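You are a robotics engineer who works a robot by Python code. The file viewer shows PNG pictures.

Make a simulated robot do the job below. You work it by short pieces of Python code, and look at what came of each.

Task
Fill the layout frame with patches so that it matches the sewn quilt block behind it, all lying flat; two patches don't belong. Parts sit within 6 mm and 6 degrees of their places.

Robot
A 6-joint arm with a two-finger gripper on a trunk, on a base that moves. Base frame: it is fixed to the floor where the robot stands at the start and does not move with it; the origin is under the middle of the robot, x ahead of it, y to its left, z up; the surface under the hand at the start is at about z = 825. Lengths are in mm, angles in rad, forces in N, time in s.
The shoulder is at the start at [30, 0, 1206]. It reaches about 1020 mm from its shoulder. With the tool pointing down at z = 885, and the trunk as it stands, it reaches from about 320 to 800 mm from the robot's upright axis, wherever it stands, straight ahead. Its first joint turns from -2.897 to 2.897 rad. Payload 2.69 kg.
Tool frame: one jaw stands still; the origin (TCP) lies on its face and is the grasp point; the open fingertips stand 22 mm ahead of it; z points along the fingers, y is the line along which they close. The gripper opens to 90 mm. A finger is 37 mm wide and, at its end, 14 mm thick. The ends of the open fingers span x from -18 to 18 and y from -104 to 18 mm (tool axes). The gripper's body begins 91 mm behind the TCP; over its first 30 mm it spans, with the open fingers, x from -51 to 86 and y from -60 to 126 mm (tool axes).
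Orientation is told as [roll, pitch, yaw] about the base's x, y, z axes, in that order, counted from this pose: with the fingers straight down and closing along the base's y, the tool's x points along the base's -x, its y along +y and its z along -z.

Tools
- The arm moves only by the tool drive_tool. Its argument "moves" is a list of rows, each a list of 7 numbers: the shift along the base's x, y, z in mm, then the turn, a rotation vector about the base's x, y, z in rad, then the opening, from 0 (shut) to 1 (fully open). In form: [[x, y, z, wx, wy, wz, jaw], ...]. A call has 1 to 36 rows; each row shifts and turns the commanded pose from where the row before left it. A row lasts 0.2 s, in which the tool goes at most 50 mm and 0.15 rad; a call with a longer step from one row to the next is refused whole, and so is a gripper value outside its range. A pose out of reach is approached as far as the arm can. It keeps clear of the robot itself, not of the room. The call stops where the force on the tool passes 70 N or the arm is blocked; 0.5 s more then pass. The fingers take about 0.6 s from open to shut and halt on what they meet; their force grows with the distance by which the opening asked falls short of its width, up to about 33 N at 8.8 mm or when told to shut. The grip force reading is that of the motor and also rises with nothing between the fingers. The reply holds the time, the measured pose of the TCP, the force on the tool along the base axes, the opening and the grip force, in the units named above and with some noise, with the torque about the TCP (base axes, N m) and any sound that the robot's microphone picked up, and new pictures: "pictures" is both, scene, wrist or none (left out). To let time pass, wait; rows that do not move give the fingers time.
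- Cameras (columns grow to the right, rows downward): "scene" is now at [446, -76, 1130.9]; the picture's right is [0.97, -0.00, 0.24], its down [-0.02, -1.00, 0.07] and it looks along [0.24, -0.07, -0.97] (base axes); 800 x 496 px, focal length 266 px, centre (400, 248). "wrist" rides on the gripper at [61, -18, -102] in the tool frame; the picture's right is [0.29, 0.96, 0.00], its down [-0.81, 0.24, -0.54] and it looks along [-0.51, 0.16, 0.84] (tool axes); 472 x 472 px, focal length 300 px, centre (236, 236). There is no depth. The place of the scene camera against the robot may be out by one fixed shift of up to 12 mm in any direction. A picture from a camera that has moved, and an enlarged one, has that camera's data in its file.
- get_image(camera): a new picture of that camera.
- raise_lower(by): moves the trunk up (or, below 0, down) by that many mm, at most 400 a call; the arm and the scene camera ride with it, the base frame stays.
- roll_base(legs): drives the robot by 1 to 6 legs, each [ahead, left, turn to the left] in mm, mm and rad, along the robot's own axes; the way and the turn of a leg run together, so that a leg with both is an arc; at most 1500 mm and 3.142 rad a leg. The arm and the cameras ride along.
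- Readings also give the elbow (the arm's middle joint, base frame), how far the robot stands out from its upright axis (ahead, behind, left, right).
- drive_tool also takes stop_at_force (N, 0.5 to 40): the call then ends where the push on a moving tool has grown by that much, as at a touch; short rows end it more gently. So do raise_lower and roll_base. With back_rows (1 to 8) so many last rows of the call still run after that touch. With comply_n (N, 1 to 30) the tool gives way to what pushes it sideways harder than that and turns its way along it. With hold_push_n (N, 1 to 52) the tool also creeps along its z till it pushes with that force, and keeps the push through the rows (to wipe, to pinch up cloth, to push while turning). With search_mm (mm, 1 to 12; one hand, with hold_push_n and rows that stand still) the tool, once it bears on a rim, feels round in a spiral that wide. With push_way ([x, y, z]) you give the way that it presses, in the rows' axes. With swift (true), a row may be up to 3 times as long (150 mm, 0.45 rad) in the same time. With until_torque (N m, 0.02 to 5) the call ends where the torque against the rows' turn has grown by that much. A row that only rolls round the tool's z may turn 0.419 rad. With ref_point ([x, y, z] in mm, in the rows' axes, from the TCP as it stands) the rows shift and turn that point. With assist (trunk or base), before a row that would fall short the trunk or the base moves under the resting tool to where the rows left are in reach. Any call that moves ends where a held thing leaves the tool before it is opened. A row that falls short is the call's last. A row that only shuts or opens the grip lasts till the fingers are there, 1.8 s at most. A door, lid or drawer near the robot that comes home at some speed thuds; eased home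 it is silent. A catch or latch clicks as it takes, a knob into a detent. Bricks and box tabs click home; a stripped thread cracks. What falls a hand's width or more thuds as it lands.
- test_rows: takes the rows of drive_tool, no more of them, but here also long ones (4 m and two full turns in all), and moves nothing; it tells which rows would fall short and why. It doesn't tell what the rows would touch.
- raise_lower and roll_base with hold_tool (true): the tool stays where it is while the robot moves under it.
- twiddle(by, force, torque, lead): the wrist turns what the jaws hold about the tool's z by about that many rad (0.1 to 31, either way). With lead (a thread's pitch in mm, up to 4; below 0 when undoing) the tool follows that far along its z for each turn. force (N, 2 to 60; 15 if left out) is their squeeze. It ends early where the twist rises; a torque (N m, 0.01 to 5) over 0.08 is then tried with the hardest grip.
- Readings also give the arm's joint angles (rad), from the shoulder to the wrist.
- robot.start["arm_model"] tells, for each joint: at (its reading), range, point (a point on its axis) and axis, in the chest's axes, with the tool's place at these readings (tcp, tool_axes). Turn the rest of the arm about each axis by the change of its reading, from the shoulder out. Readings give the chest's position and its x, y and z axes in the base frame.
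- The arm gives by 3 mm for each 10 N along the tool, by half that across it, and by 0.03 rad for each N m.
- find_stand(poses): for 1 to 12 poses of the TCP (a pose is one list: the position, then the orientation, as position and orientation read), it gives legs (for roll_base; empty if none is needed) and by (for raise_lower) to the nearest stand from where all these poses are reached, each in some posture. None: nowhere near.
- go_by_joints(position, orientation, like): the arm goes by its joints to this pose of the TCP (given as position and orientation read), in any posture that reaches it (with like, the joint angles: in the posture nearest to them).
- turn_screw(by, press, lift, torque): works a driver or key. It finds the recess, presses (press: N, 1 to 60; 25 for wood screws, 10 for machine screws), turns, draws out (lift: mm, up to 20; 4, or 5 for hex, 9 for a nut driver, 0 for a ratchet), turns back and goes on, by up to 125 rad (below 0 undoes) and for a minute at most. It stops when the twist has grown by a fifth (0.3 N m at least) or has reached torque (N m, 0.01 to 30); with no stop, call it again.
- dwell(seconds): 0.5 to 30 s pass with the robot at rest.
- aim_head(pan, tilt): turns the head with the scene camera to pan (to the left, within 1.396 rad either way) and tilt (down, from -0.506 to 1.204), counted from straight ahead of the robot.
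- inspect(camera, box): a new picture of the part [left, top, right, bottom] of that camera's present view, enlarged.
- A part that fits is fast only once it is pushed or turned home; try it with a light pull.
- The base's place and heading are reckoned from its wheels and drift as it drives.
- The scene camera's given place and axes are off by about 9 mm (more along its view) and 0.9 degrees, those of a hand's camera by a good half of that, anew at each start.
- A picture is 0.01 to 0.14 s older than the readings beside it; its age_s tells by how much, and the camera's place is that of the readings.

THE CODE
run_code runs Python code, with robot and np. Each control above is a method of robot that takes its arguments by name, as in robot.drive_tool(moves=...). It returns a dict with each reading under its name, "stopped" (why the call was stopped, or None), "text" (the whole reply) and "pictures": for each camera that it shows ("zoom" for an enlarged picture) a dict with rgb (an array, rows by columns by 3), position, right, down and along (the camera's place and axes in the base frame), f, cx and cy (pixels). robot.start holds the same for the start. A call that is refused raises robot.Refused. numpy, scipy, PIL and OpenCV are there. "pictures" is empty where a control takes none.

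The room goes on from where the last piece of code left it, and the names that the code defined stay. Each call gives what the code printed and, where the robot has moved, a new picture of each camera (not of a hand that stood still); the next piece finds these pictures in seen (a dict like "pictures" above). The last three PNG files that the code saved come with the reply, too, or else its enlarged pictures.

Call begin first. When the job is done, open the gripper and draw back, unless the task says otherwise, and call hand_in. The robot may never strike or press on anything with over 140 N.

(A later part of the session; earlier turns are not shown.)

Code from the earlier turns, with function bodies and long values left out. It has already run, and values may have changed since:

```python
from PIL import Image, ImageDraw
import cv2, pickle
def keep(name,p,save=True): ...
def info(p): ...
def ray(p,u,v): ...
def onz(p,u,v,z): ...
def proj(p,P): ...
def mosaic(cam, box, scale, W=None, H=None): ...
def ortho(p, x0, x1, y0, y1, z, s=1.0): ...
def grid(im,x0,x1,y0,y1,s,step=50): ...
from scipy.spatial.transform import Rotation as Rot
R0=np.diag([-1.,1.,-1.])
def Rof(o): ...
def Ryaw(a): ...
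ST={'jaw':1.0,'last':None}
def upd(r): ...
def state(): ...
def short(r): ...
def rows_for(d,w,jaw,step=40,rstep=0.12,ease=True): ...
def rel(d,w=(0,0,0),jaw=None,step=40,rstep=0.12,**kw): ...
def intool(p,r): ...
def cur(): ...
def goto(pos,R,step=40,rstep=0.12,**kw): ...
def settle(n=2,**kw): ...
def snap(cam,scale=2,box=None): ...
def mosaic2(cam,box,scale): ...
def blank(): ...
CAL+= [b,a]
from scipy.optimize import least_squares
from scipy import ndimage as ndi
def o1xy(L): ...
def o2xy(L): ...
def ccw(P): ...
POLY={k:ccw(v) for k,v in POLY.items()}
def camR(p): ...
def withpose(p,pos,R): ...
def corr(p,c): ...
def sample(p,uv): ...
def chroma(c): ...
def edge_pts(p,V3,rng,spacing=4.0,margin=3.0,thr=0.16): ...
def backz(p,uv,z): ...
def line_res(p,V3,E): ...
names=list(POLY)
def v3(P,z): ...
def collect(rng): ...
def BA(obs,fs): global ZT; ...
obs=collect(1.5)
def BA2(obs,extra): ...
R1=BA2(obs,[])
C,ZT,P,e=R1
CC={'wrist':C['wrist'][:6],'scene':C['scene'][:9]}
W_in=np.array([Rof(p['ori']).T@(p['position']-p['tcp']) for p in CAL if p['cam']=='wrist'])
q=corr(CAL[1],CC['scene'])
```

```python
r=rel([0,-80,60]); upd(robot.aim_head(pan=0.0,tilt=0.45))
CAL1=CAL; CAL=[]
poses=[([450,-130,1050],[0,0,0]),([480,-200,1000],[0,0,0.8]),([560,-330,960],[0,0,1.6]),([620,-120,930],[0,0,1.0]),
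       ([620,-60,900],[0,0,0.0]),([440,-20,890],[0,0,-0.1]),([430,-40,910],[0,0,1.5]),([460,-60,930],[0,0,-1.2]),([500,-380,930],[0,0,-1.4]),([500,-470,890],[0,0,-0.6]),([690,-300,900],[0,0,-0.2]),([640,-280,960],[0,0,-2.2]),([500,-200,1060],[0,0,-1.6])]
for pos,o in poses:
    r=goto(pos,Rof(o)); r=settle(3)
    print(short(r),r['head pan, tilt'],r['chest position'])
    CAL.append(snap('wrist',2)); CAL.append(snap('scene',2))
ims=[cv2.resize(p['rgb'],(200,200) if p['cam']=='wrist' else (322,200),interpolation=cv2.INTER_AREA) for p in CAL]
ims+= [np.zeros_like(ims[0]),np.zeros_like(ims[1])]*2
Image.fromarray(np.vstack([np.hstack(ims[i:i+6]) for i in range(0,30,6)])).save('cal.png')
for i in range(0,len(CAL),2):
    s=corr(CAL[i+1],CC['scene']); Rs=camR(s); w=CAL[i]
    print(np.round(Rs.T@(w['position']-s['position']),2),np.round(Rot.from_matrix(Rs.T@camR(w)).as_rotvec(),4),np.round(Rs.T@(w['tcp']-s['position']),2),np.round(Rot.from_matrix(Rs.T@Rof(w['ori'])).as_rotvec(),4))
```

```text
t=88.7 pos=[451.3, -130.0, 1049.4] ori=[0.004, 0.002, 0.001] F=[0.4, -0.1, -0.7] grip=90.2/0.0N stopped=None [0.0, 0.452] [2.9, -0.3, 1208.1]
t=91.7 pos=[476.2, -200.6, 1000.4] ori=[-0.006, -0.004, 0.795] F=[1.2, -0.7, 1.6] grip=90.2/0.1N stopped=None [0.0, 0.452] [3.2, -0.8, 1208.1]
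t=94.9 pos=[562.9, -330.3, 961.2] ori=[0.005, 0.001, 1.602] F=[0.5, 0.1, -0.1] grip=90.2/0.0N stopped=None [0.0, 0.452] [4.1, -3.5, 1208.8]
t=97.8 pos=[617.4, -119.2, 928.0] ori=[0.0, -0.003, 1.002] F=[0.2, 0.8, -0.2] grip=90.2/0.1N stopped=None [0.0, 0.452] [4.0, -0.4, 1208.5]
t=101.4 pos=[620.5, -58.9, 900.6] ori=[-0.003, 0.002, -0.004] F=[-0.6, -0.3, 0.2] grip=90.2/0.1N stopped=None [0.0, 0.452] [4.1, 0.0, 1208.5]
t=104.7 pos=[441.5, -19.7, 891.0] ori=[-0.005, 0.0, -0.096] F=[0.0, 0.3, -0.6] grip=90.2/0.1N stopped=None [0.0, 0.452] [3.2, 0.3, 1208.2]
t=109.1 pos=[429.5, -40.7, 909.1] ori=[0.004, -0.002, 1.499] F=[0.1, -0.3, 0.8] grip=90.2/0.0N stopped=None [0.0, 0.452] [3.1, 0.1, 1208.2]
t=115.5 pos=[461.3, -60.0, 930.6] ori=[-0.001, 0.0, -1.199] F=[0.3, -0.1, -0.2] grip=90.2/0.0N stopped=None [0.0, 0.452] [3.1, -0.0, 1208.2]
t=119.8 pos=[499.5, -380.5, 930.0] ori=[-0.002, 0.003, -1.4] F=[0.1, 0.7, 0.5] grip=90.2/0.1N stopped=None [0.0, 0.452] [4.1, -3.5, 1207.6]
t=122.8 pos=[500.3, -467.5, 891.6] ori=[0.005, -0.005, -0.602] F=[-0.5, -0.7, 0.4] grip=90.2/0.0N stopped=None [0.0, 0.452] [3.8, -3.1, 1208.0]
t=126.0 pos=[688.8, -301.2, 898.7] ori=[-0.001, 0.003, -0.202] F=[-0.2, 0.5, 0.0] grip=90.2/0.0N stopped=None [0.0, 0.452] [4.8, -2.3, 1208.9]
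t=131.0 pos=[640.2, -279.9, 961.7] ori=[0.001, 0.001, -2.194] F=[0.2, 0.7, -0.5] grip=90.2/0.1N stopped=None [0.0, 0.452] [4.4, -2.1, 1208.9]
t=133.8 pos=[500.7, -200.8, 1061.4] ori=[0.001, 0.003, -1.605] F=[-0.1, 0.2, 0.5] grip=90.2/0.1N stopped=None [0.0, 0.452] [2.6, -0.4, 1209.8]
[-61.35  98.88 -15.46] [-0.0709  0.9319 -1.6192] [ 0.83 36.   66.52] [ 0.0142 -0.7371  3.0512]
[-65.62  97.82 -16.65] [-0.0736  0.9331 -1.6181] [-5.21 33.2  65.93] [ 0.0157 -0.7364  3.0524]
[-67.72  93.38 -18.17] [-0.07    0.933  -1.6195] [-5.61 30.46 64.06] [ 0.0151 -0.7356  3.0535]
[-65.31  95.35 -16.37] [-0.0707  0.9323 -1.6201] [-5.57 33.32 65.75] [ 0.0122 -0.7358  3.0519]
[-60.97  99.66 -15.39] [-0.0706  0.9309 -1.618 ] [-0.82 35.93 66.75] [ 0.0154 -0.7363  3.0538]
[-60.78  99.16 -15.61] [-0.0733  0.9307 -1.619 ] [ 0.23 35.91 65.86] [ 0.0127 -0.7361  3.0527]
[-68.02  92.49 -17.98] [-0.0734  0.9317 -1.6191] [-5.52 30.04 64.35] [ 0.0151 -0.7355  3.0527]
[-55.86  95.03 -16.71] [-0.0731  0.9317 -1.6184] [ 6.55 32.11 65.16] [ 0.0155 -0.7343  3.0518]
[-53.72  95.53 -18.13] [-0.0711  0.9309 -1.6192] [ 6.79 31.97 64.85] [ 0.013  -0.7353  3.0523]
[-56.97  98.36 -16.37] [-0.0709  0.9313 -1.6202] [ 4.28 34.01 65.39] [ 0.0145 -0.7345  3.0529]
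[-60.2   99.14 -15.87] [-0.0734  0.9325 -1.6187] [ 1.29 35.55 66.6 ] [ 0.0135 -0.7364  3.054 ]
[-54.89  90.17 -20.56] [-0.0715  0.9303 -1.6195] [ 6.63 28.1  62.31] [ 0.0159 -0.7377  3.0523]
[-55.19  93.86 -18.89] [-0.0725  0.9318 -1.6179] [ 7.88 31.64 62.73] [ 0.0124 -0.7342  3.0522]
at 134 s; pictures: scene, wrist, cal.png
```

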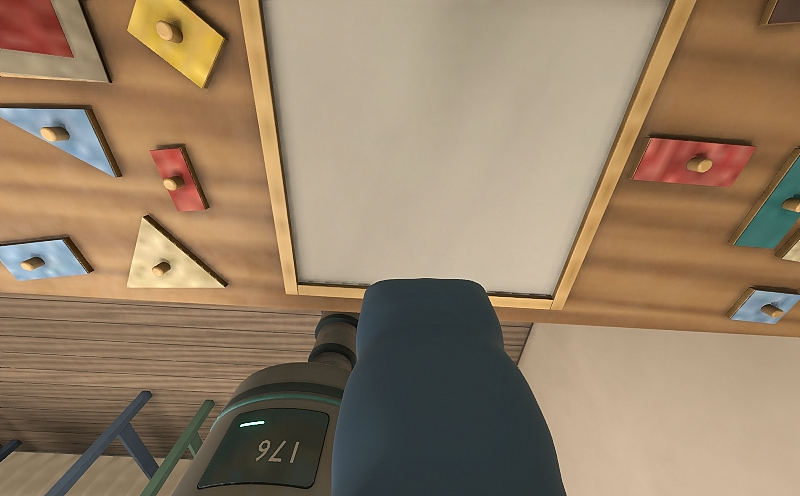

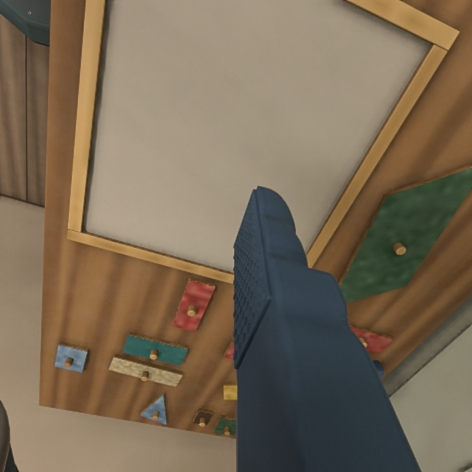

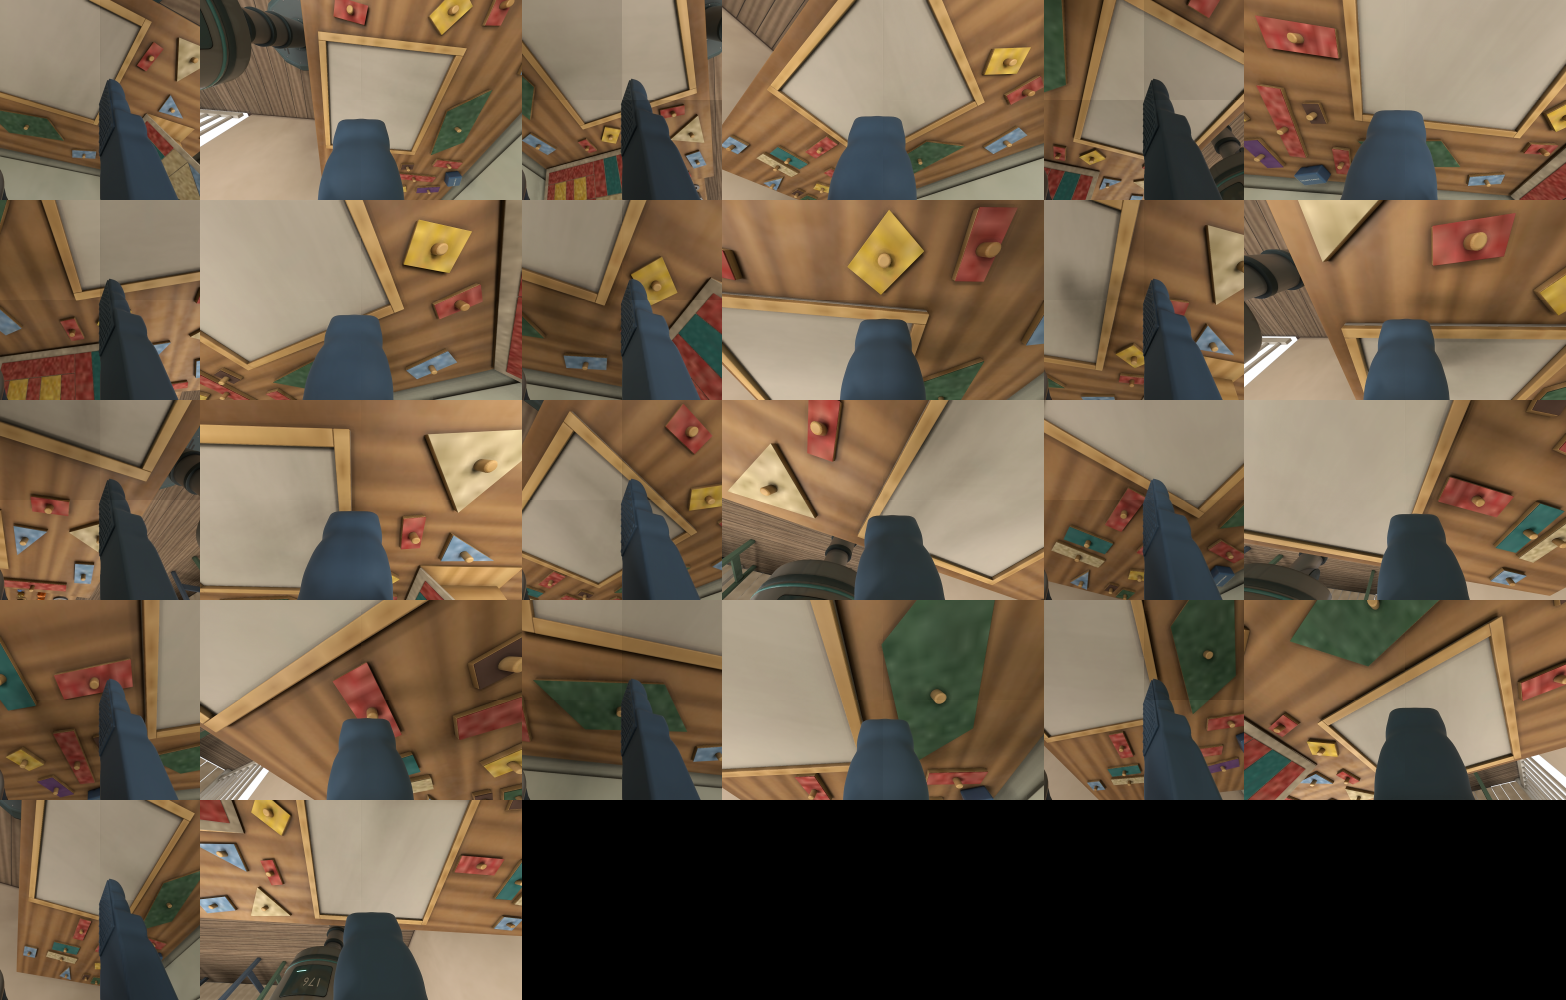

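```python
TS=[];RS=[];TW=[];RW=[]
for i in range(0,len(CAL),2):
    s=CAL[i+1]; Rs=camR(s); w=CAL[i]
    TS.append(Rs.T@(w['tcp']-s['position'])); RS.append(Rs.T@Rof(w['ori']))
    print(np.round(Rs.T@(w['position']-s['position']),2),np.round(TS[-1],2))
TS=np.array(TS); t_st=TS.mean(0); R_st=Rot.from_matrix(RS).mean().as_matrix(); print(t_st,TS.std(0))
def toolpose(s):
    Rs=camR(s); return np.array(s['position'])+Rs@t_st, Rs@R_st
for i in range(0,len(CAL),2):
    t,R=toolpose(CAL[i+1])
    for p in CAL[i:i+2]: p['T']=(t,R)
    w=CAL[i]; TW.append(R.T@(w['position']-t)); RW.append(R.T@camR(w))
t_w=np.mean(TW,0); R_w=Rot.from_matrix(RW).mean().as_matrix(); print(t_w,np.std(TW,0))
for p in CAL:
    if p['cam']=='wrist':
        t,R=p['T']; p['raw']=(p['position'],camR(p)); p.update(withpose(p,t+R@t_w,R@R_w))
CALB=CAL
CAL=CALB+[p for p in CAL1 if p['cam']=='scene']
CC['scene']=np.r_[CC['scene'],0,0,0]
for rng,fs in ((2.5,1),(1.5,0.5)):
    obs=collect(rng); R1=BA2(obs,[]); C,ZT,P,e=R1; CC={'wrist':C['wrist'][:6],'scene':C['scene'][:9]}; POLY.update(P)
for vi,p in enumerate(CAL):
    q=corr(p,CC[p['cam']]); ob=[(k,E) for v,k,E in obs if v==vi]
    if sum(len(E) for k,E in ob)<50: continue
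    def f(x):
        q2=withpose(q,q['position']+x[:3],camR(q))
        return np.concatenate([line_res(q2,v3(POLY[k],ZT),E) for k,E in ob])
    s=least_squares(f,np.zeros(3),loss='cauchy',f_scale=0.5)
    print(vi,p['cam'],len(s.fun),np.round(s.x,2),np.round(np.median(np.abs(f(np.zeros(3)))),2),np.round(np.median(np.abs(s.fun)),2))
for k in names: print(k,np.round(POLY[k].mean(0),1),np.round(np.linalg.norm(POLY[k]-np.roll(POLY[k],-1,0),axis=1),2))
```

```text
[-60.73  95.95 -12.79] [ 0.71 34.82 71.04]
[-60.74  97.05 -12.96] [-1.07 34.19 71.5 ]
[-61.59  96.98 -12.28] [-0.21 35.83 71.81]
[-59.75  95.6  -12.09] [-0.75 35.33 71.84]
[-60.37  96.72 -12.78] [-0.95 34.75 71.21]
[-60.78  96.17 -13.02] [-0.49 34.67 70.31]
[-61.83  95.49 -12.34] [-6.000e-02  3.480e+01  7.184e+01]
[-61.63  95.03 -12.48] [5.000e-02 3.387e+01 7.124e+01]
[-59.96  96.54 -13.38] [-0.19 34.76 71.46]
[-60.09  96.01 -13.35] [ 0.44 33.41 70.29]
[-60.85  96.17 -13.24] [-0.1  34.34 71.1 ]
[-60.61  95.55 -13.57] [ 0.18 35.24 71.14]
[-61.68  96.02 -13.55] [ 0.67 35.55 69.92]
[-0.13661498 34.73519366 71.12930803] [0.54577355 0.64720791 0.59432321]
[  60.612754    -18.52559978 -102.43614198] [0.65951605 0.53982756 0.52552376]
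[] cost 240.9 z 835.3 [-0. -0.  0.  0.] {'wrist': [-2.382, 0.2459, -5.0732, 0.004, -0.0007, 0.0123, 0.0, 0.0, 0.0], 'scene': [-0.4136, 4.6944, 4.8804, -0.0212, -0.0083, -0.0004, 0.8251, 5.9372, 3.0164]}
   wrist 0.20242321739804936
   scene 0.19555646333808552
[] cost 221.1 z 834.6 [ 0.  0.  0. -0.] {'wrist': [-2.3792, -0.1039, -4.4878, 0.0041, -0.0007, 0.0123, 0.0, 0.0, 0.0], 'scene': [-0.4126, 4.6934, 4.8781, -0.0212, -0.0083, -0.0004, 0.818, 5.9171, 2.3192]}
   wrist 0.1855402480211641
   scene 0.19517354989246183
0 wrist 181 [0.01 0.02 0.08] 0.12 0.12
1 scene 162 [-0.01 -0.08  0.08] 0.21 0.26
2 wrist 136 [-0.03  0.23  0.02] 0.29 0.16
3 scene 210 [-0.13 -0.03  0.09] 0.21 0.17
4 wrist 97 [ 0.06  0.02 -0.02] 0.2 0.17
5 scene 212 [ 0.01 -0.03 -0.05] 0.19 0.2
6 wrist 63 [ 0.01 -0.06 -0.06] 0.18 0.1
7 scene 142 [ 0.04  0.06 -0.08] 0.25 0.15
8 wrist 83 [-0.06 -0.11  0.07] 0.18 0.2
9 scene 62 [-0.    0.02  0.02] 0.16 0.18
10 wrist 62 [ 0.29  0.11 -0.32] 0.38 0.24
16 wrist 176 [0.04 0.15 0.1 ] 0.17 0.2
17 scene 94 [-0.01 -0.14 -0.02] 0.2 0.25
18 wrist 170 [ 0.04 -0.03  0.01] 0.2 0.18
20 wrist 120 [-0.15 -0.05  0.08] 0.23 0.14
21 scene 59 [-0.08  0.06  0.05] 0.29 0.19
22 wrist 229 [-0.01 -0.01  0.01] 0.19 0.19
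23 scene 140 [-0.07  0.1  -0.17] 0.44 0.38
24 wrist 215 [-0.02  0.   -0.03] 0.15 0.14
25 scene 139 [-0.07  0.02 -0.01] 0.19 0.14
26 scene 403 [ 0.01 -0.02  0.03] 0.15 0.16
27 scene 179 [ 0.14 -0.09 -0.04] 0.32 0.32
28 scene 396 [ 0.02 -0.05 -0.02] 0.11 0.11
29 scene 313 [-0.04 -0.01  0.09] 0.14 0.15
30 scene 240 [ 0.06  0.1  -0.01] 0.3 0.22
31 scene 171 [0.   0.08 0.04] 0.11 0.1
32 scene 58 [ 0.03 -0.13 -0.03] 0.25 0.21
33 scene 134 [ 0.13  0.02 -0.07] 0.29 0.18
34 scene 107 [ 0.03  0.04 -0.06] 0.14 0.13
rsA [428.2  -8.7] [63.36 31.37 63.   31.21]
yA [622.2  -9.9] [47.32 63.54 47.23 63.32]
rsB [715.9  -1.5] [31.79 63.13 31.67 63.28]
bB [851.2 -82.2] [48.05 95.3  48.06 95.42]
green [ 748.3 -301.6] [191.47 114.84 191.48 114.73]
rmA [ 501.8 -479.8] [ 39.28 103.39  39.28 103.67]
rmB [ 787.8 -486.2] [103.7   39.55 103.79  39.51]
rlB [ 673.2 -580.6] [191.36  39.3  191.63  39.54]
btA [552.1 131.2] [ 62.97  94.62 113.65]
teal [ 457.5 -596.6] [103.19  48.11 103.19  48.4 ]
yB [ 630.5 -684.3] [63.23 48.47 63.49 48.13]
at 134 s; pictures: none, as the robot has not moved
```

```python
def rot2(a): return np.array([[np.cos(a),-np.sin(a)],[np.sin(a),np.cos(a)]])
def frame_poly(F): # F: cx,cy,th,Dx,Dy
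    return F[:2]+(np.array([[-1,-1],[1,-1],[1,1],[-1,1]])*F[3:5]/2)@rot2(F[2]).T
FR=np.array([500.8,-233.5,-0.1,290,322,831.,838.])
def frame_obs(q,F,rng):
    P=frame_poly(F); out=[]
    t=np.roll(P,-1,0)-P; t/=np.linalg.norm(t,axis=1)[:,None]; nn=np.c_[t[:,1],-t[:,0]]
    side=((q['position'][:2]-P)*nn).sum(1)/(q['position'][2]-F[5])
    for zi,sel in ((5,(side<-0.1)&(side>-1.8)),(6,(side>0.05)&(side<1.8))):
        if not sel.any(): continue
        E=edge_pts_long(q,v3(P,F[zi]),rng,np.where(sel)[0])
        if len(E)>3: out.append((zi,E))
    return out
def edge_pts_long(q,V,rng,which,seg=40):
    out=[]
    for i in which:
        A,B=V[i],V[(i+1)%len(V)]; L=np.linalg.norm(B-A); n=int(np.ceil(L/seg)); t=(B-A)/L; inn=np.cross([0,0,1],t)
        for j in range(n):
            a=A+(B-A)*j/n; b=A+(B-A)*(j+1)/n
            if min((a-q['position'])@q['along'],(b-q['position'])@q['along'])<30: continue
            d=(a+b)/2-q['position']
            if -d[2]/np.linalg.norm(d)<0.4: continue
            E=edge_pts(q,np.array([a,b,b+inn*0.5,a+inn*0.5]),rng,spacing=6,only=[0],thr=0.3)
            if len(E): E[:,0]=i; out.append(E)
    return np.vstack(out) if out else np.zeros((0,3))
def edge_pts(p,V3,rng,spacing=4.0,margin=3.0,thr=0.16,only=None):
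    out=[]; n=len(V3)
    nz=np.cross(V3[1]-V3[0],V3[2]-V3[1]); nz/=np.linalg.norm(nz)
    for i in (range(n) if only is None else only):
        A,B=V3[i],V3[(i+1)%n]; L=np.linalg.norm(B-A); t=(B-A)/L; nn=np.cross(t,nz)
        ts=np.arange(margin,L-margin+1e-6,spacing)
        P=A+ts[:,None]*t
        P=P[(P-p['position'])@p['along']>25]
        if not len(P): continue
        uv=proj(p,P); H,W=p['rgb'].shape[:2]
        P=P[(uv[:,0]>0)&(uv[:,0]<W)&(uv[:,1]>0)&(uv[:,1]<H)]
        if not len(P): continue
        ut=proj(p,P+t)-proj(p,P); ut/=np.linalg.norm(ut,axis=1)[:,None]; un=proj(p,P+nn)-proj(p,P)
        pxmm=np.abs(un[:,0]*ut[:,1]-un[:,1]*ut[:,0]).mean()
        ds=min(0.5/pxmm,0.25); pad=max(0.5,2.5/pxmm)
        s=np.arange(-rng-pad,rng+pad,ds)
        Q=P[:,None,:]+s[None,:,None]*nn
        c=0; ok=True
        for dt in (-0.6,0,0.6):
            c_,ok_=sample(p,proj(p,Q+dt*t)); c=c+c_/3; ok=ok&ok_
        k=max(2,int(round(pad/ds)))
        for j in range(len(P)):
            if not ok[j].all(): continue
            ch=chroma(c[j]); d=np.linalg.norm(ch[2*k:]-ch[:-2*k],axis=1)
            g=np.linalg.norm(ndi.gaussian_filter1d(ch,max(1,0.8/pxmm/ds),axis=0,order=1),axis=1)[k:-k]
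            if len(g)<3: continue
            pk=[m for m in range(1,len(g)-1) if g[m]>=g[m-1] and g[m]>g[m+1] and d[m]>thr and g[m]>0.45*g.max()]
            if not pk: continue
            m=pk[0]+k
            h=max(2,int(round(1.8/pxmm/ds))); lo=max(m-h,0); hi=min(m+h,len(s)-1)
            ci,co=c[j,lo],c[j,hi]; e=co-ci
            if e@e<100: continue
            fr=np.clip((c[j,lo:hi+1]-ci)@e/(e@e),0,1)
            se=s[hi]-(fr.sum()-0.5*(fr[0]+fr[-1]))*ds
            uv=proj(p,P[j]+se*nn); out.append((i,uv[0],uv[1]))
    return np.array(out).reshape(-1,3)
def mm_res(q,V,E):
    # signed distance in the polygon's (level) plane, mm, + outward
    X=backz(q,E[:,1:3],V[0,2])[:,:2]; i=E[:,0].astype(int); A=V[i,:2]; B=V[(i+1)%len(V),:2]
    t=B-A; t/=np.linalg.norm(t,axis=1)[:,None]; d=X-A
    return d[:,0]*t[:,1]-d[:,1]*t[:,0]
QS=[corr(p,CC[p['cam']]) for p in CAL]
for rng,fs in ((5,1),(2,0.4),(1.2,0.2)):
    fo=[(q,zi,E) for q in QS for zi,E in frame_obs(q,FR,rng)]
    f=lambda F:np.concatenate([mm_res(q,v3(frame_poly(F),F[zi]),E) for q,zi,E in fo])
    s=least_squares(f,FR,loss='cauchy',f_scale=fs,x_scale=[1,1,.005,1,1,1,1]); FR=s.x; print(np.round(FR,4),len(s.fun),np.median(np.abs(s.fun)))
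for zi in (5,6):
    for e in range(4):
        rr=[mm_res(q,v3(frame_poly(FR),FR[z]),E)[E[:,0]==e] for q,z,E in fo if z==zi]
        print(zi,e,[round(float(np.median(a)),2) for a in rr if len(a)>8])
```

```text
[ 5.009472e+02 -2.334593e+02 -1.020000e-01  2.894663e+02  3.214621e+02
  8.322934e+02  8.385365e+02] 2411 0.07718492015428424
[ 5.009493e+02 -2.334763e+02 -1.020000e-01  2.893943e+02  3.213660e+02
  8.323397e+02  8.384708e+02] 2397 0.07450515833182791
[ 5.009542e+02 -2.334846e+02 -1.020000e-01  2.893444e+02  3.213130e+02
  8.323688e+02  8.384239e+02] 2390 0.07356298378972781
5 0 [-0.14, -0.17, -0.02, -0.01, -0.09, -0.1, 0.08, 0.03, 0.08, 0.13, 0.0, -0.14, 0.03, -0.14, 0.08, 0.12, 0.04, -0.14]
5 1 [-0.11, 0.02, 0.04, 0.08, 0.21, -0.06, 0.09, 0.04, 0.01, -0.29, 0.04, -0.01, -0.1, 0.04, -0.02, -0.02, -0.0, 0.02, -0.04, 0.01, 0.01, -0.02, -0.14]
5 2 [-0.08, -0.03, -0.14, 0.16, 0.21, 0.01, 0.1, 0.52, -0.16, -0.01, -0.11, 0.05, 0.49, 0.56, -0.21, -0.02, 0.05]
5 3 [0.58, -0.04, 0.17, 0.03, 0.01, 0.34, -0.13, -0.01, -0.15, -0.11, -0.15, 0.06, 0.02]
6 0 [-0.04, -0.1]
6 1 [-0.06, 0.02]
6 2 [0.13, -0.09, -0.05, -0.03, 0.02, 0.02, -0.0, 0.07]
6 3 []
at 134 s; pictures: none, as the robot has not moved
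```

```python
def true(n=2):
    r=settle(n,pictures='scene'); t,R=toolpose(r['pictures']['scene']); ST['T']=(t,R); return t,R
def eul(R): return Rot.from_matrix(R@R0).as_euler('xyz')
r=goto([500,-230,900],Ryaw(-0.102),jaw=0.3); t,R=true(4); print(short(ST['last']),t,eul(R))
t0_,R0_=t,R
for d in [[0.3,0,0]]*4+[[-0.3,0,0]]*4+[[0,0.3,0]]*4+[[0,-0.3,0]]*4+[[0,0,-0.5]]*3+[[0,0,0.5]]*3:
    rel(d); t,R=true(); print(d,np.round(t-t0_,2),np.round(eul(R)-eul(R0_),4),ST['last']['position'])
```

```text
t=138.4 pos=[500.3, -228.7, 899.5] ori=[-0.003, -0.005, -0.1] F=[-0.1, -1.0, 0.0] grip=27.2/0.1N stopped=None [ 500.06286681 -228.59200024  899.18809279] [-0.00187633 -0.00543523 -0.10019418]
[0.3, 0, 0] [ 0.  0. -0.] [0. 0. 0.] [500.2, -228.7, 899.5]
[0.3, 0, 0] [ 0.1  0.2 -0.4] [0. 0. 0.] [500.3, -228.5, 899.0]
[0.3, 0, 0] [ 1.   -0.7  -0.81] [0.0001 0.0001 0.    ] [501.8, -229.7, 898.6]
[0.3, 0, 0] [ 1.1 -0.5 -0.2] [0.     0.0001 0.    ] [500.6, -229.4, 899.7]
[-0.3, 0, 0] [ 1.1  -0.5  -0.21] [0.0001 0.0001 0.    ] [500.6, -229.4, 899.7]
[-0.3, 0, 0] [ 0.2 -0.2 -0.6] [-0. -0.  0.] [500.6, -228.8, 898.6]
[-0.3, 0, 0] [ 0.19 -0.2  -0.7 ] [ 0.      0.0001 -0.    ] [500.6, -228.8, 898.6]
[-0.3, 0, 0] [ 0.2 -0.2 -0.6] [0. 0. 0.] [500.6, -228.8, 898.6]
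[0, 0.3, 0] [ 0.2 -0.2 -0.6] [0. 0. 0.] [500.6, -228.8, 898.6]
[0, 0.3, 0] [-0.09  0.49 -1.29] [-0.0001 -0.      0.0002] [499.9, -228.0, 898.4]
[0, 0.3, 0] [-0.   0.6 -0.7] [0.     0.0001 0.    ] [500.0, -227.9, 898.9]
[0, 0.3, 0] [ 0.1  0.8 -0.2] [0. 0. 0.] [500.0, -228.7, 900.0]
[0, -0.3, 0] [ 0.1  0.8 -0.2] [0. 0. 0.] [500.0, -228.7, 900.0]
[0, -0.3, 0] [ 0.1  0.8 -0.2] [0.     0.0001 0.    ] [500.0, -228.7, 900.0]
[0, -0.3, 0] [ 0.1   0.   -0.61] [0.0001 0.0001 0.    ] [500.4, -229.8, 898.5]
[0, -0.3, 0] [ 0.1  0.  -0.6] [0. 0. 0.] [500.4, -229.8, 898.6]
[0, 0, -0.5] [ 0.1  -0.6  -1.51] [0.0001 0.0001 0.    ] [499.9, -229.7, 898.5]
[0, 0, -0.5] [ 0.1 -0.6 -1.5] [0.     0.0001 0.    ] [500.0, -229.7, 898.6]
[0, 0, -0.5] [ 0.1 -0.6 -1.5] [0. 0. 0.] [500.0, -229.7, 898.6]
[0, 0, 0.5] [ 0.09 -0.6  -1.5 ] [ 0.      0.0001 -0.    ] [499.9, -229.7, 898.6]
[0, 0, 0.5] [ 0.1 -0.6 -1.5] [0.     0.0001 0.    ] [499.9, -229.7, 898.6]
[0, 0, 0.5] [ 0.2 -0.4 -0.9] [0.     0.0001 0.    ] [500.0, -229.5, 899.2]
at 158 s; pictures: scene, wrist
```

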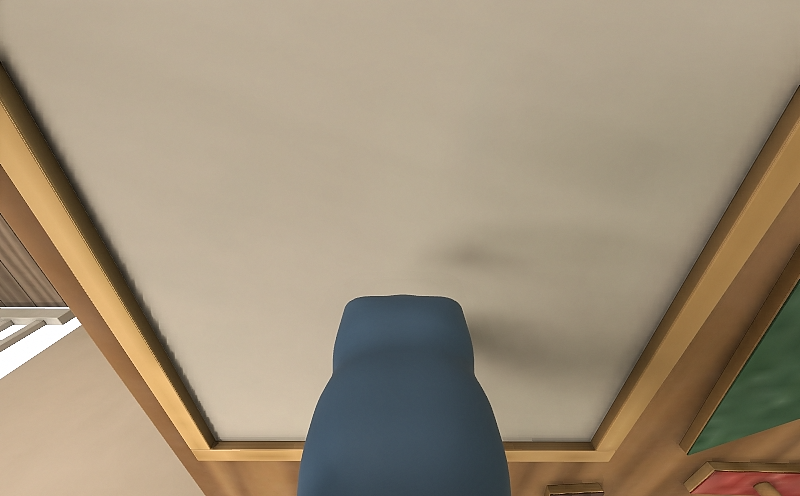

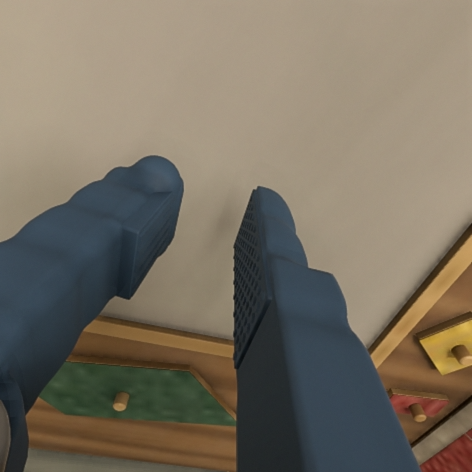

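```python
def touch(d,F=2.5,step=1.0,**kw):
    d=np.array(d,float); n=int(np.ceil(np.linalg.norm(d)/step))
    rows=[list(map(float,np.r_[d/n,0,0,0,ST['jaw']]))]*n
    return upd(robot.drive_tool(moves=rows,stop_at_force=F,**kw))
for jaw in (0.3,0.14):
    r=goto([500,-230,860],Ryaw(-0.102),jaw=jaw); t,R=true(4); print(short(ST['last']),np.round(t,2))
    r=touch([0,0,-22],F=2.5); print(short(r)); t,R=true(3); print(short(ST['last']),np.round(t,2),np.round(eul(R),4),ST['last']['ft_torque'])
    for i in range(4):
        rel([0,0,0.5]); t,R=true(3); print('   ',ST['last']['ft_force'],np.round(t,2))
    if jaw==0.14: keep('a',snap('wrist',2))
    rel([0,0,15])
```

```text
t=159.7 pos=[498.2, -229.5, 857.6] ori=[0.007, 0.006, -0.099] F=[-0.3, -0.6, -1.2] grip=27.2/0.0N stopped=None [ 498.61 -229.22  857.63]
t=163.1 pos=[501.0, -229.8, 845.9] ori=[0.007, 0.004, -0.101] F=[-0.3, -0.5, 1.9] grip=27.2/0.1N stopped=stopped in row 15: the force on the tool changed by as much as was asked; the commanded pose now lies on the row's line, as far along as the tool got
t=163.8 pos=[501.0, -229.8, 845.9] ori=[0.007, 0.004, -0.101] F=[0.0, -0.1, 0.3] grip=27.2/0.0N stopped=None [ 499.6  -229.75  846.98] [ 0.0063  0.0022 -0.1008] [0.02, 0.01, -0.02]
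    [0.2, 0.2, -0.5] [ 499.61 -229.41  847.63]
    [0.2, 0.6, 0.0] [ 499.61 -229.42  847.63]
    [0.4, -0.8, 0.5] [ 499.61 -229.22  848.13]
    [0.2, 0.3, -0.2] [ 499.61 -229.21  848.13]
t=170.8 pos=[498.9, -230.8, 859.6] ori=[-0.002, -0.006, -0.1] F=[-0.2, -0.6, 0.0] grip=12.1/0.1N stopped=None [ 499.25 -230.24  859.33]
t=174.2 pos=[498.1, -230.3, 847.6] ori=[-0.002, -0.004, -0.1] F=[-1.1, -0.4, 1.8] grip=12.1/0.1N stopped=stopped in row 15: the force on the tool changed by as much as was asked; the commanded pose now lies on the row's line, as far along as the tool got
t=174.9 pos=[498.1, -230.3, 847.6] ori=[-0.002, -0.004, -0.1] F=[0.2, -1.1, 0.7] grip=12.1/0.0N stopped=None [ 498.45 -229.77  847.06] [-0.0014 -0.0046 -0.0998] [-0.01, 0.01, 0.01]
    [0.3, 1.1, 0.4] [ 499.44 -229.64  847.62]
    [0.1, -0.3, 0.0] [ 499.45 -229.64  847.63]
    [0.1, 0.0, -0.5] [ 499.45 -229.64  847.63]
    [-0.1, -0.5, 0.0] [ 499.45 -230.24  848.83]
at 180 s; pictures: scene, wrist, a.png
```

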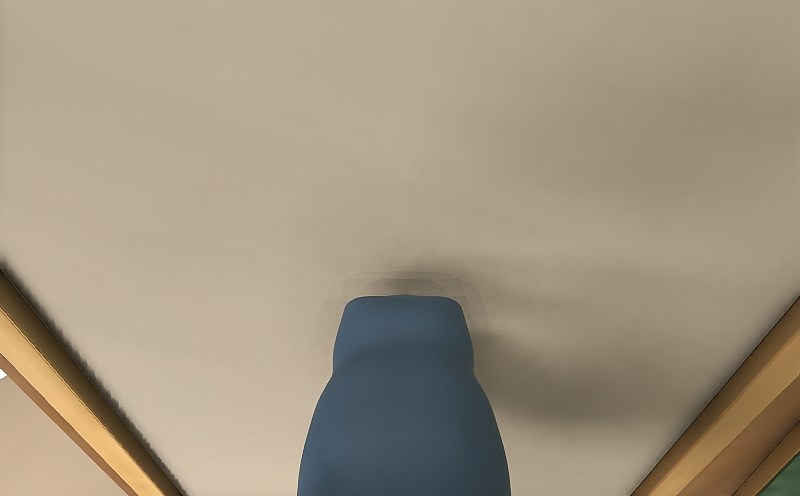

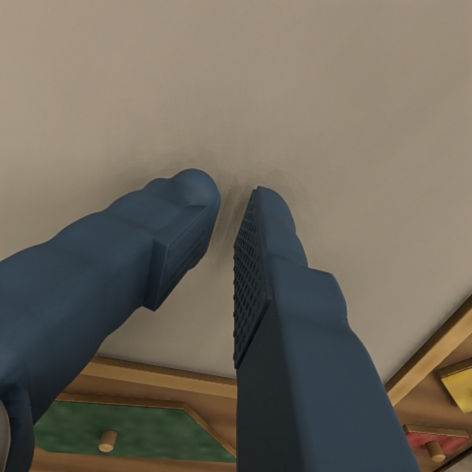

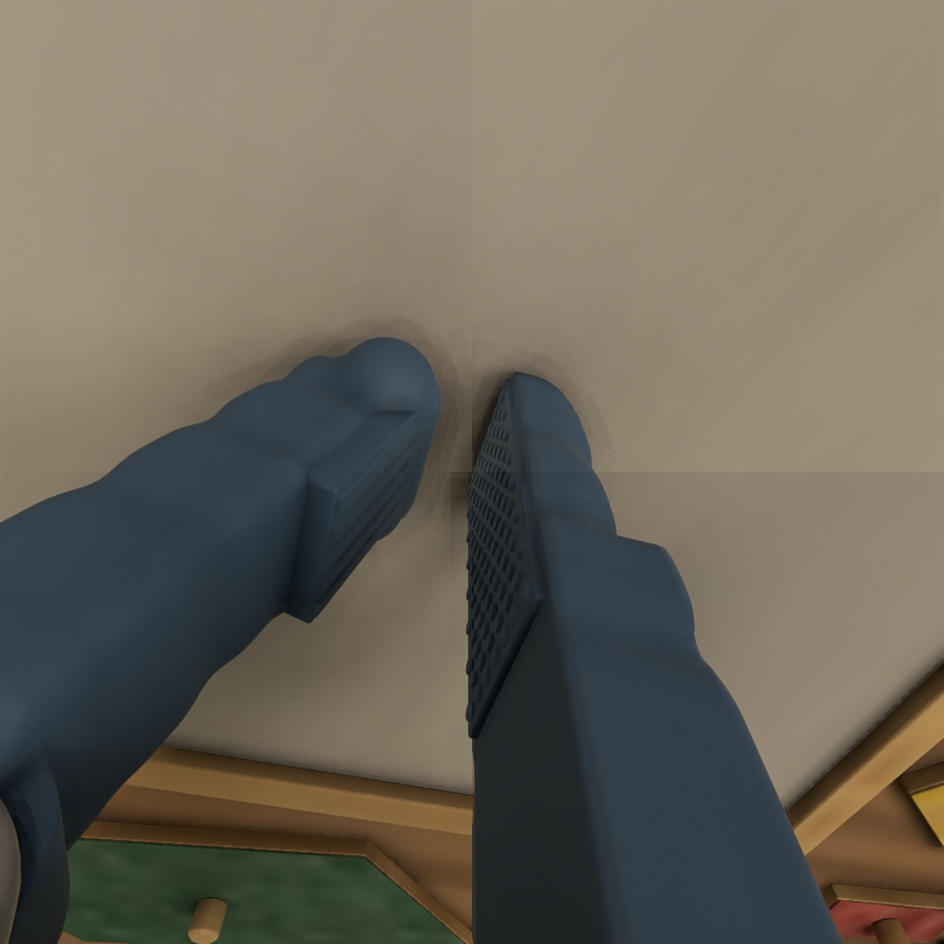

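```python
DZ=825.05-FR[5]
FR[5:7]+=DZ; ZT+=DZ
cs=CC['scene'].copy(); cs[8]+=DZ
cw=CC['wrist']; t_wc=t_w+R_w@cw[:3]+np.array([0,0,-DZ]); R_wc=R_w@Rot.from_rotvec(cw[3:6]).as_matrix()
print(DZ,ZT,FR,cs,t_wc)
def fixcam(p,T):
    if p['cam']=='scene': q=corr(p,cs)
    else: q=withpose(p,T[0]+T[1]@t_wc,T[1]@R_wc)
    q['T']=T; return q
def circ(c,r,z,n=40):
    a=np.linspace(0,2*np.pi,n); return np.c_[c[0]+r*np.cos(a),c[1]+r*np.sin(a),np.full(n,z)]
def overlay(q,curves,zoom=1,crop=None,pad=30):
    im=q['rgb']; U=[proj(q,c[0]) for c in curves]
    if crop is None:
        A=np.vstack(U); crop=[max(0,int(A[:,0].min()-pad)),max(0,int(A[:,1].min()-pad)),min(im.shape[1],int(A[:,0].max()+pad)),min(im.shape[0],int(A[:,1].max()+pad))]
    I=Image.fromarray(im).crop(crop); I=I.resize((int(I.size[0]*zoom),int(I.size[1]*zoom)),Image.BICUBIC); d=ImageDraw.Draw(I)
    for u,c in zip(U,curves):
        u=(u-crop[:2])*zoom-0.5
        if len(c)>2: 
            for x,y in u: d.ellipse([x-1,y-1,x+1,y+1],fill=c[1])
        else: d.line([tuple(x) for x in np.vstack([u,u[:1]])],fill=c[1],width=1)
    return I
def hcat(L,name):
    H=max(i.size[1] for i in L); I=Image.new('RGB',(sum(i.size[0] for i in L),H)); x=0
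    for i in L: I.paste(i,(x,0)); x+=i.size[0]
    I.save(name)
L=[]
for vi,k in ((9,'rsB'),(17,'rmA'),(12,'rsA')):
    q=fixcam(CAL[vi],CAL[vi]['T']); c=POLY[k].mean(0)
    L.append(overlay(q,[(v3(POLY[k],ZT),(0,255,0)),(v3(POLY[k],ZT-6),(0,255,255)),(circ(c,6.5,ZT),(255,255,255)),(circ(c,6.5,ZT+18),(0,0,255))],zoom=2 if vi!=12 else 3))
hcat(L,'a.png')
```

```text
-7.318798899712988 827.2843578749732 [ 5.00954229e+02 -2.33484638e+02 -1.02039396e-01  2.89344440e+02
  3.21313042e+02  8.25050000e+02  8.31105068e+02] [-4.12577770e-01  4.69336599e+00  4.87808404e+00 -2.11533107e-02
 -8.32712953e-03 -3.89053645e-04  8.18033253e-01  5.91712696e+00
 -4.99964679e+00] [ 62.31173766 -21.52183205 -98.85204189]
at 180 s; pictures: none, as the robot has not moved
```

View /workdir/runs/start0/a.png

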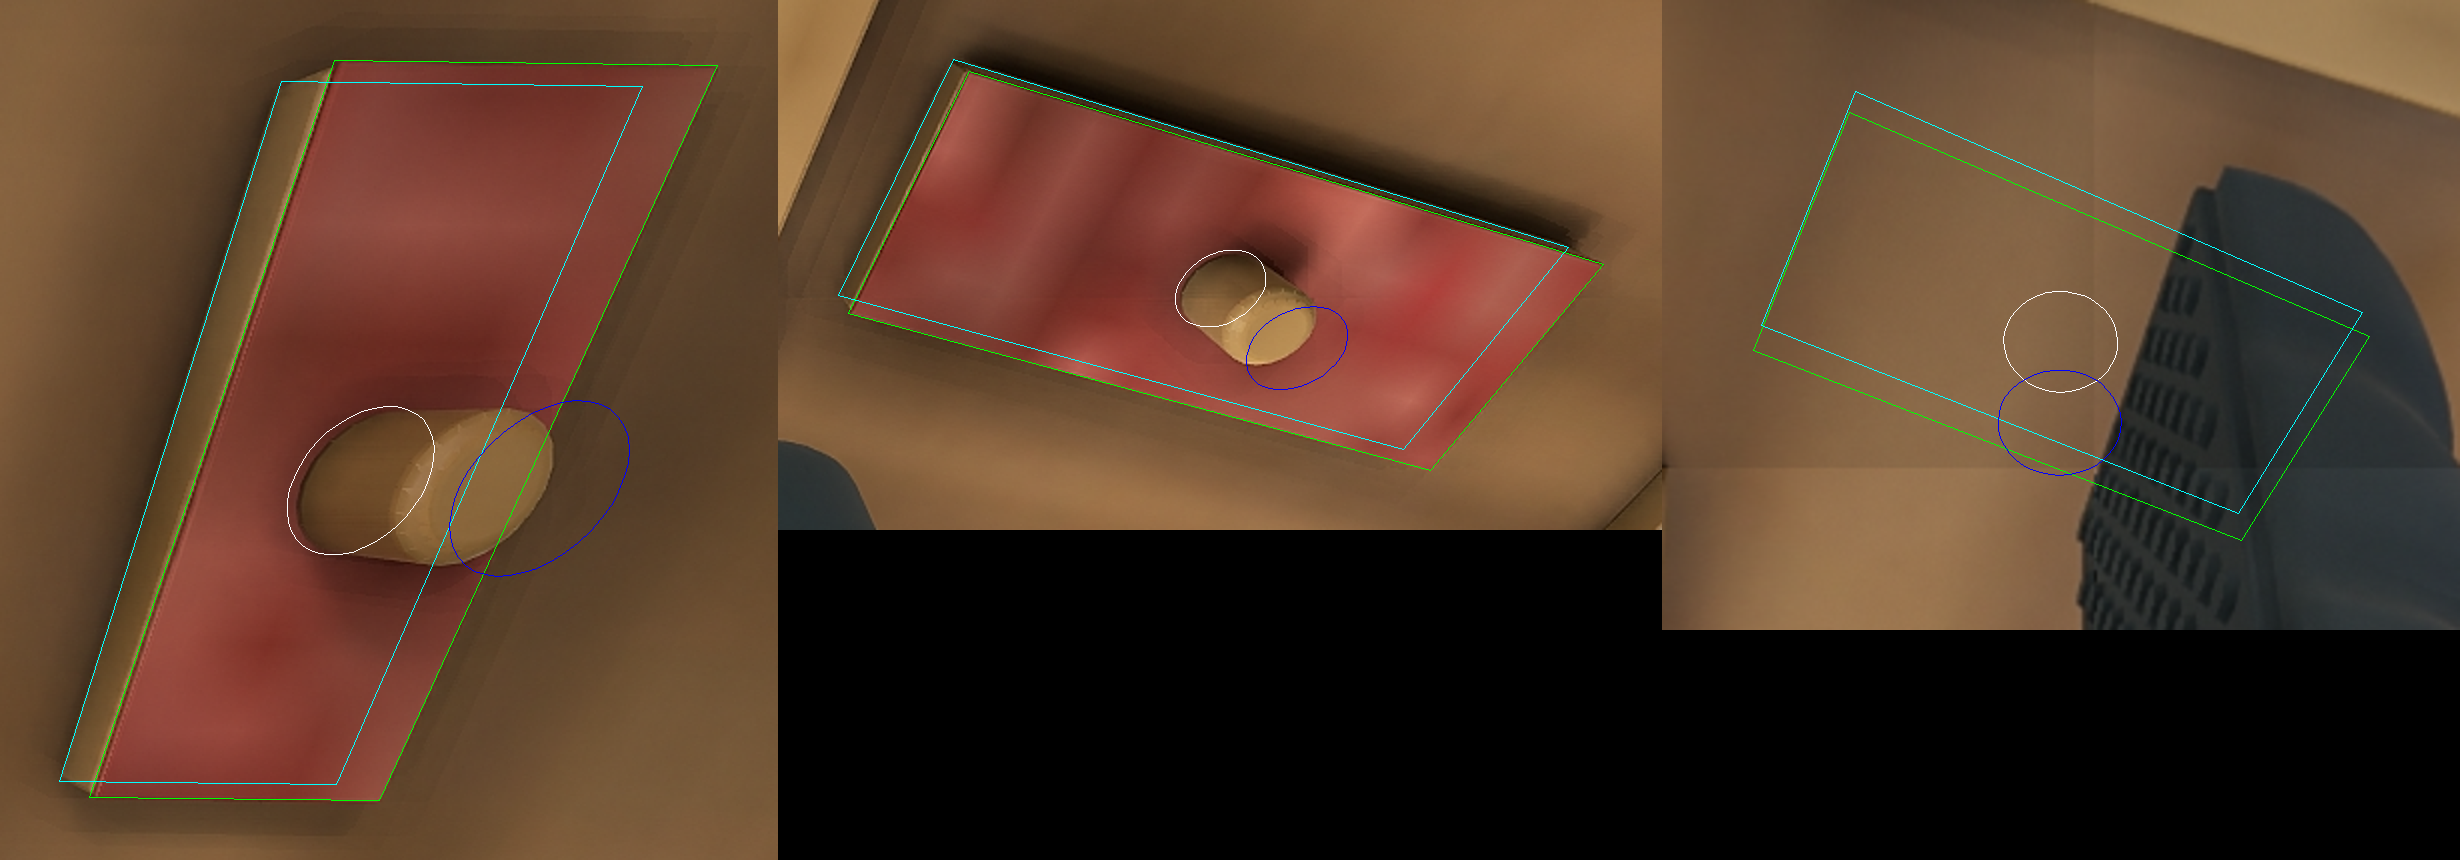

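```python
L=[]
for vi in (1,8,9,10,11,25):
    q=fixcam(CAL[vi],CAL[vi]['T']); L.append(grid(ortho(q,340,660,-80,220,ZT,0.9),340,660,-80,220,0.9))
hcat(L,'b.png')
r=goto([480,-60,1000],Ryaw(0.0)); t,R=true()
def look(cam,scale=2,box=None,T=None):
    p=snap(cam,scale,box); return fixcam(p,T or ST['T'])
q=look('scene',2); grid(ortho(q,300,900,-150,300,ZT,1.6),300,900,-150,300,1.6).save('c.png')
```

```text
at 184 s; pictures: scene, wrist, b.png, c.png
```

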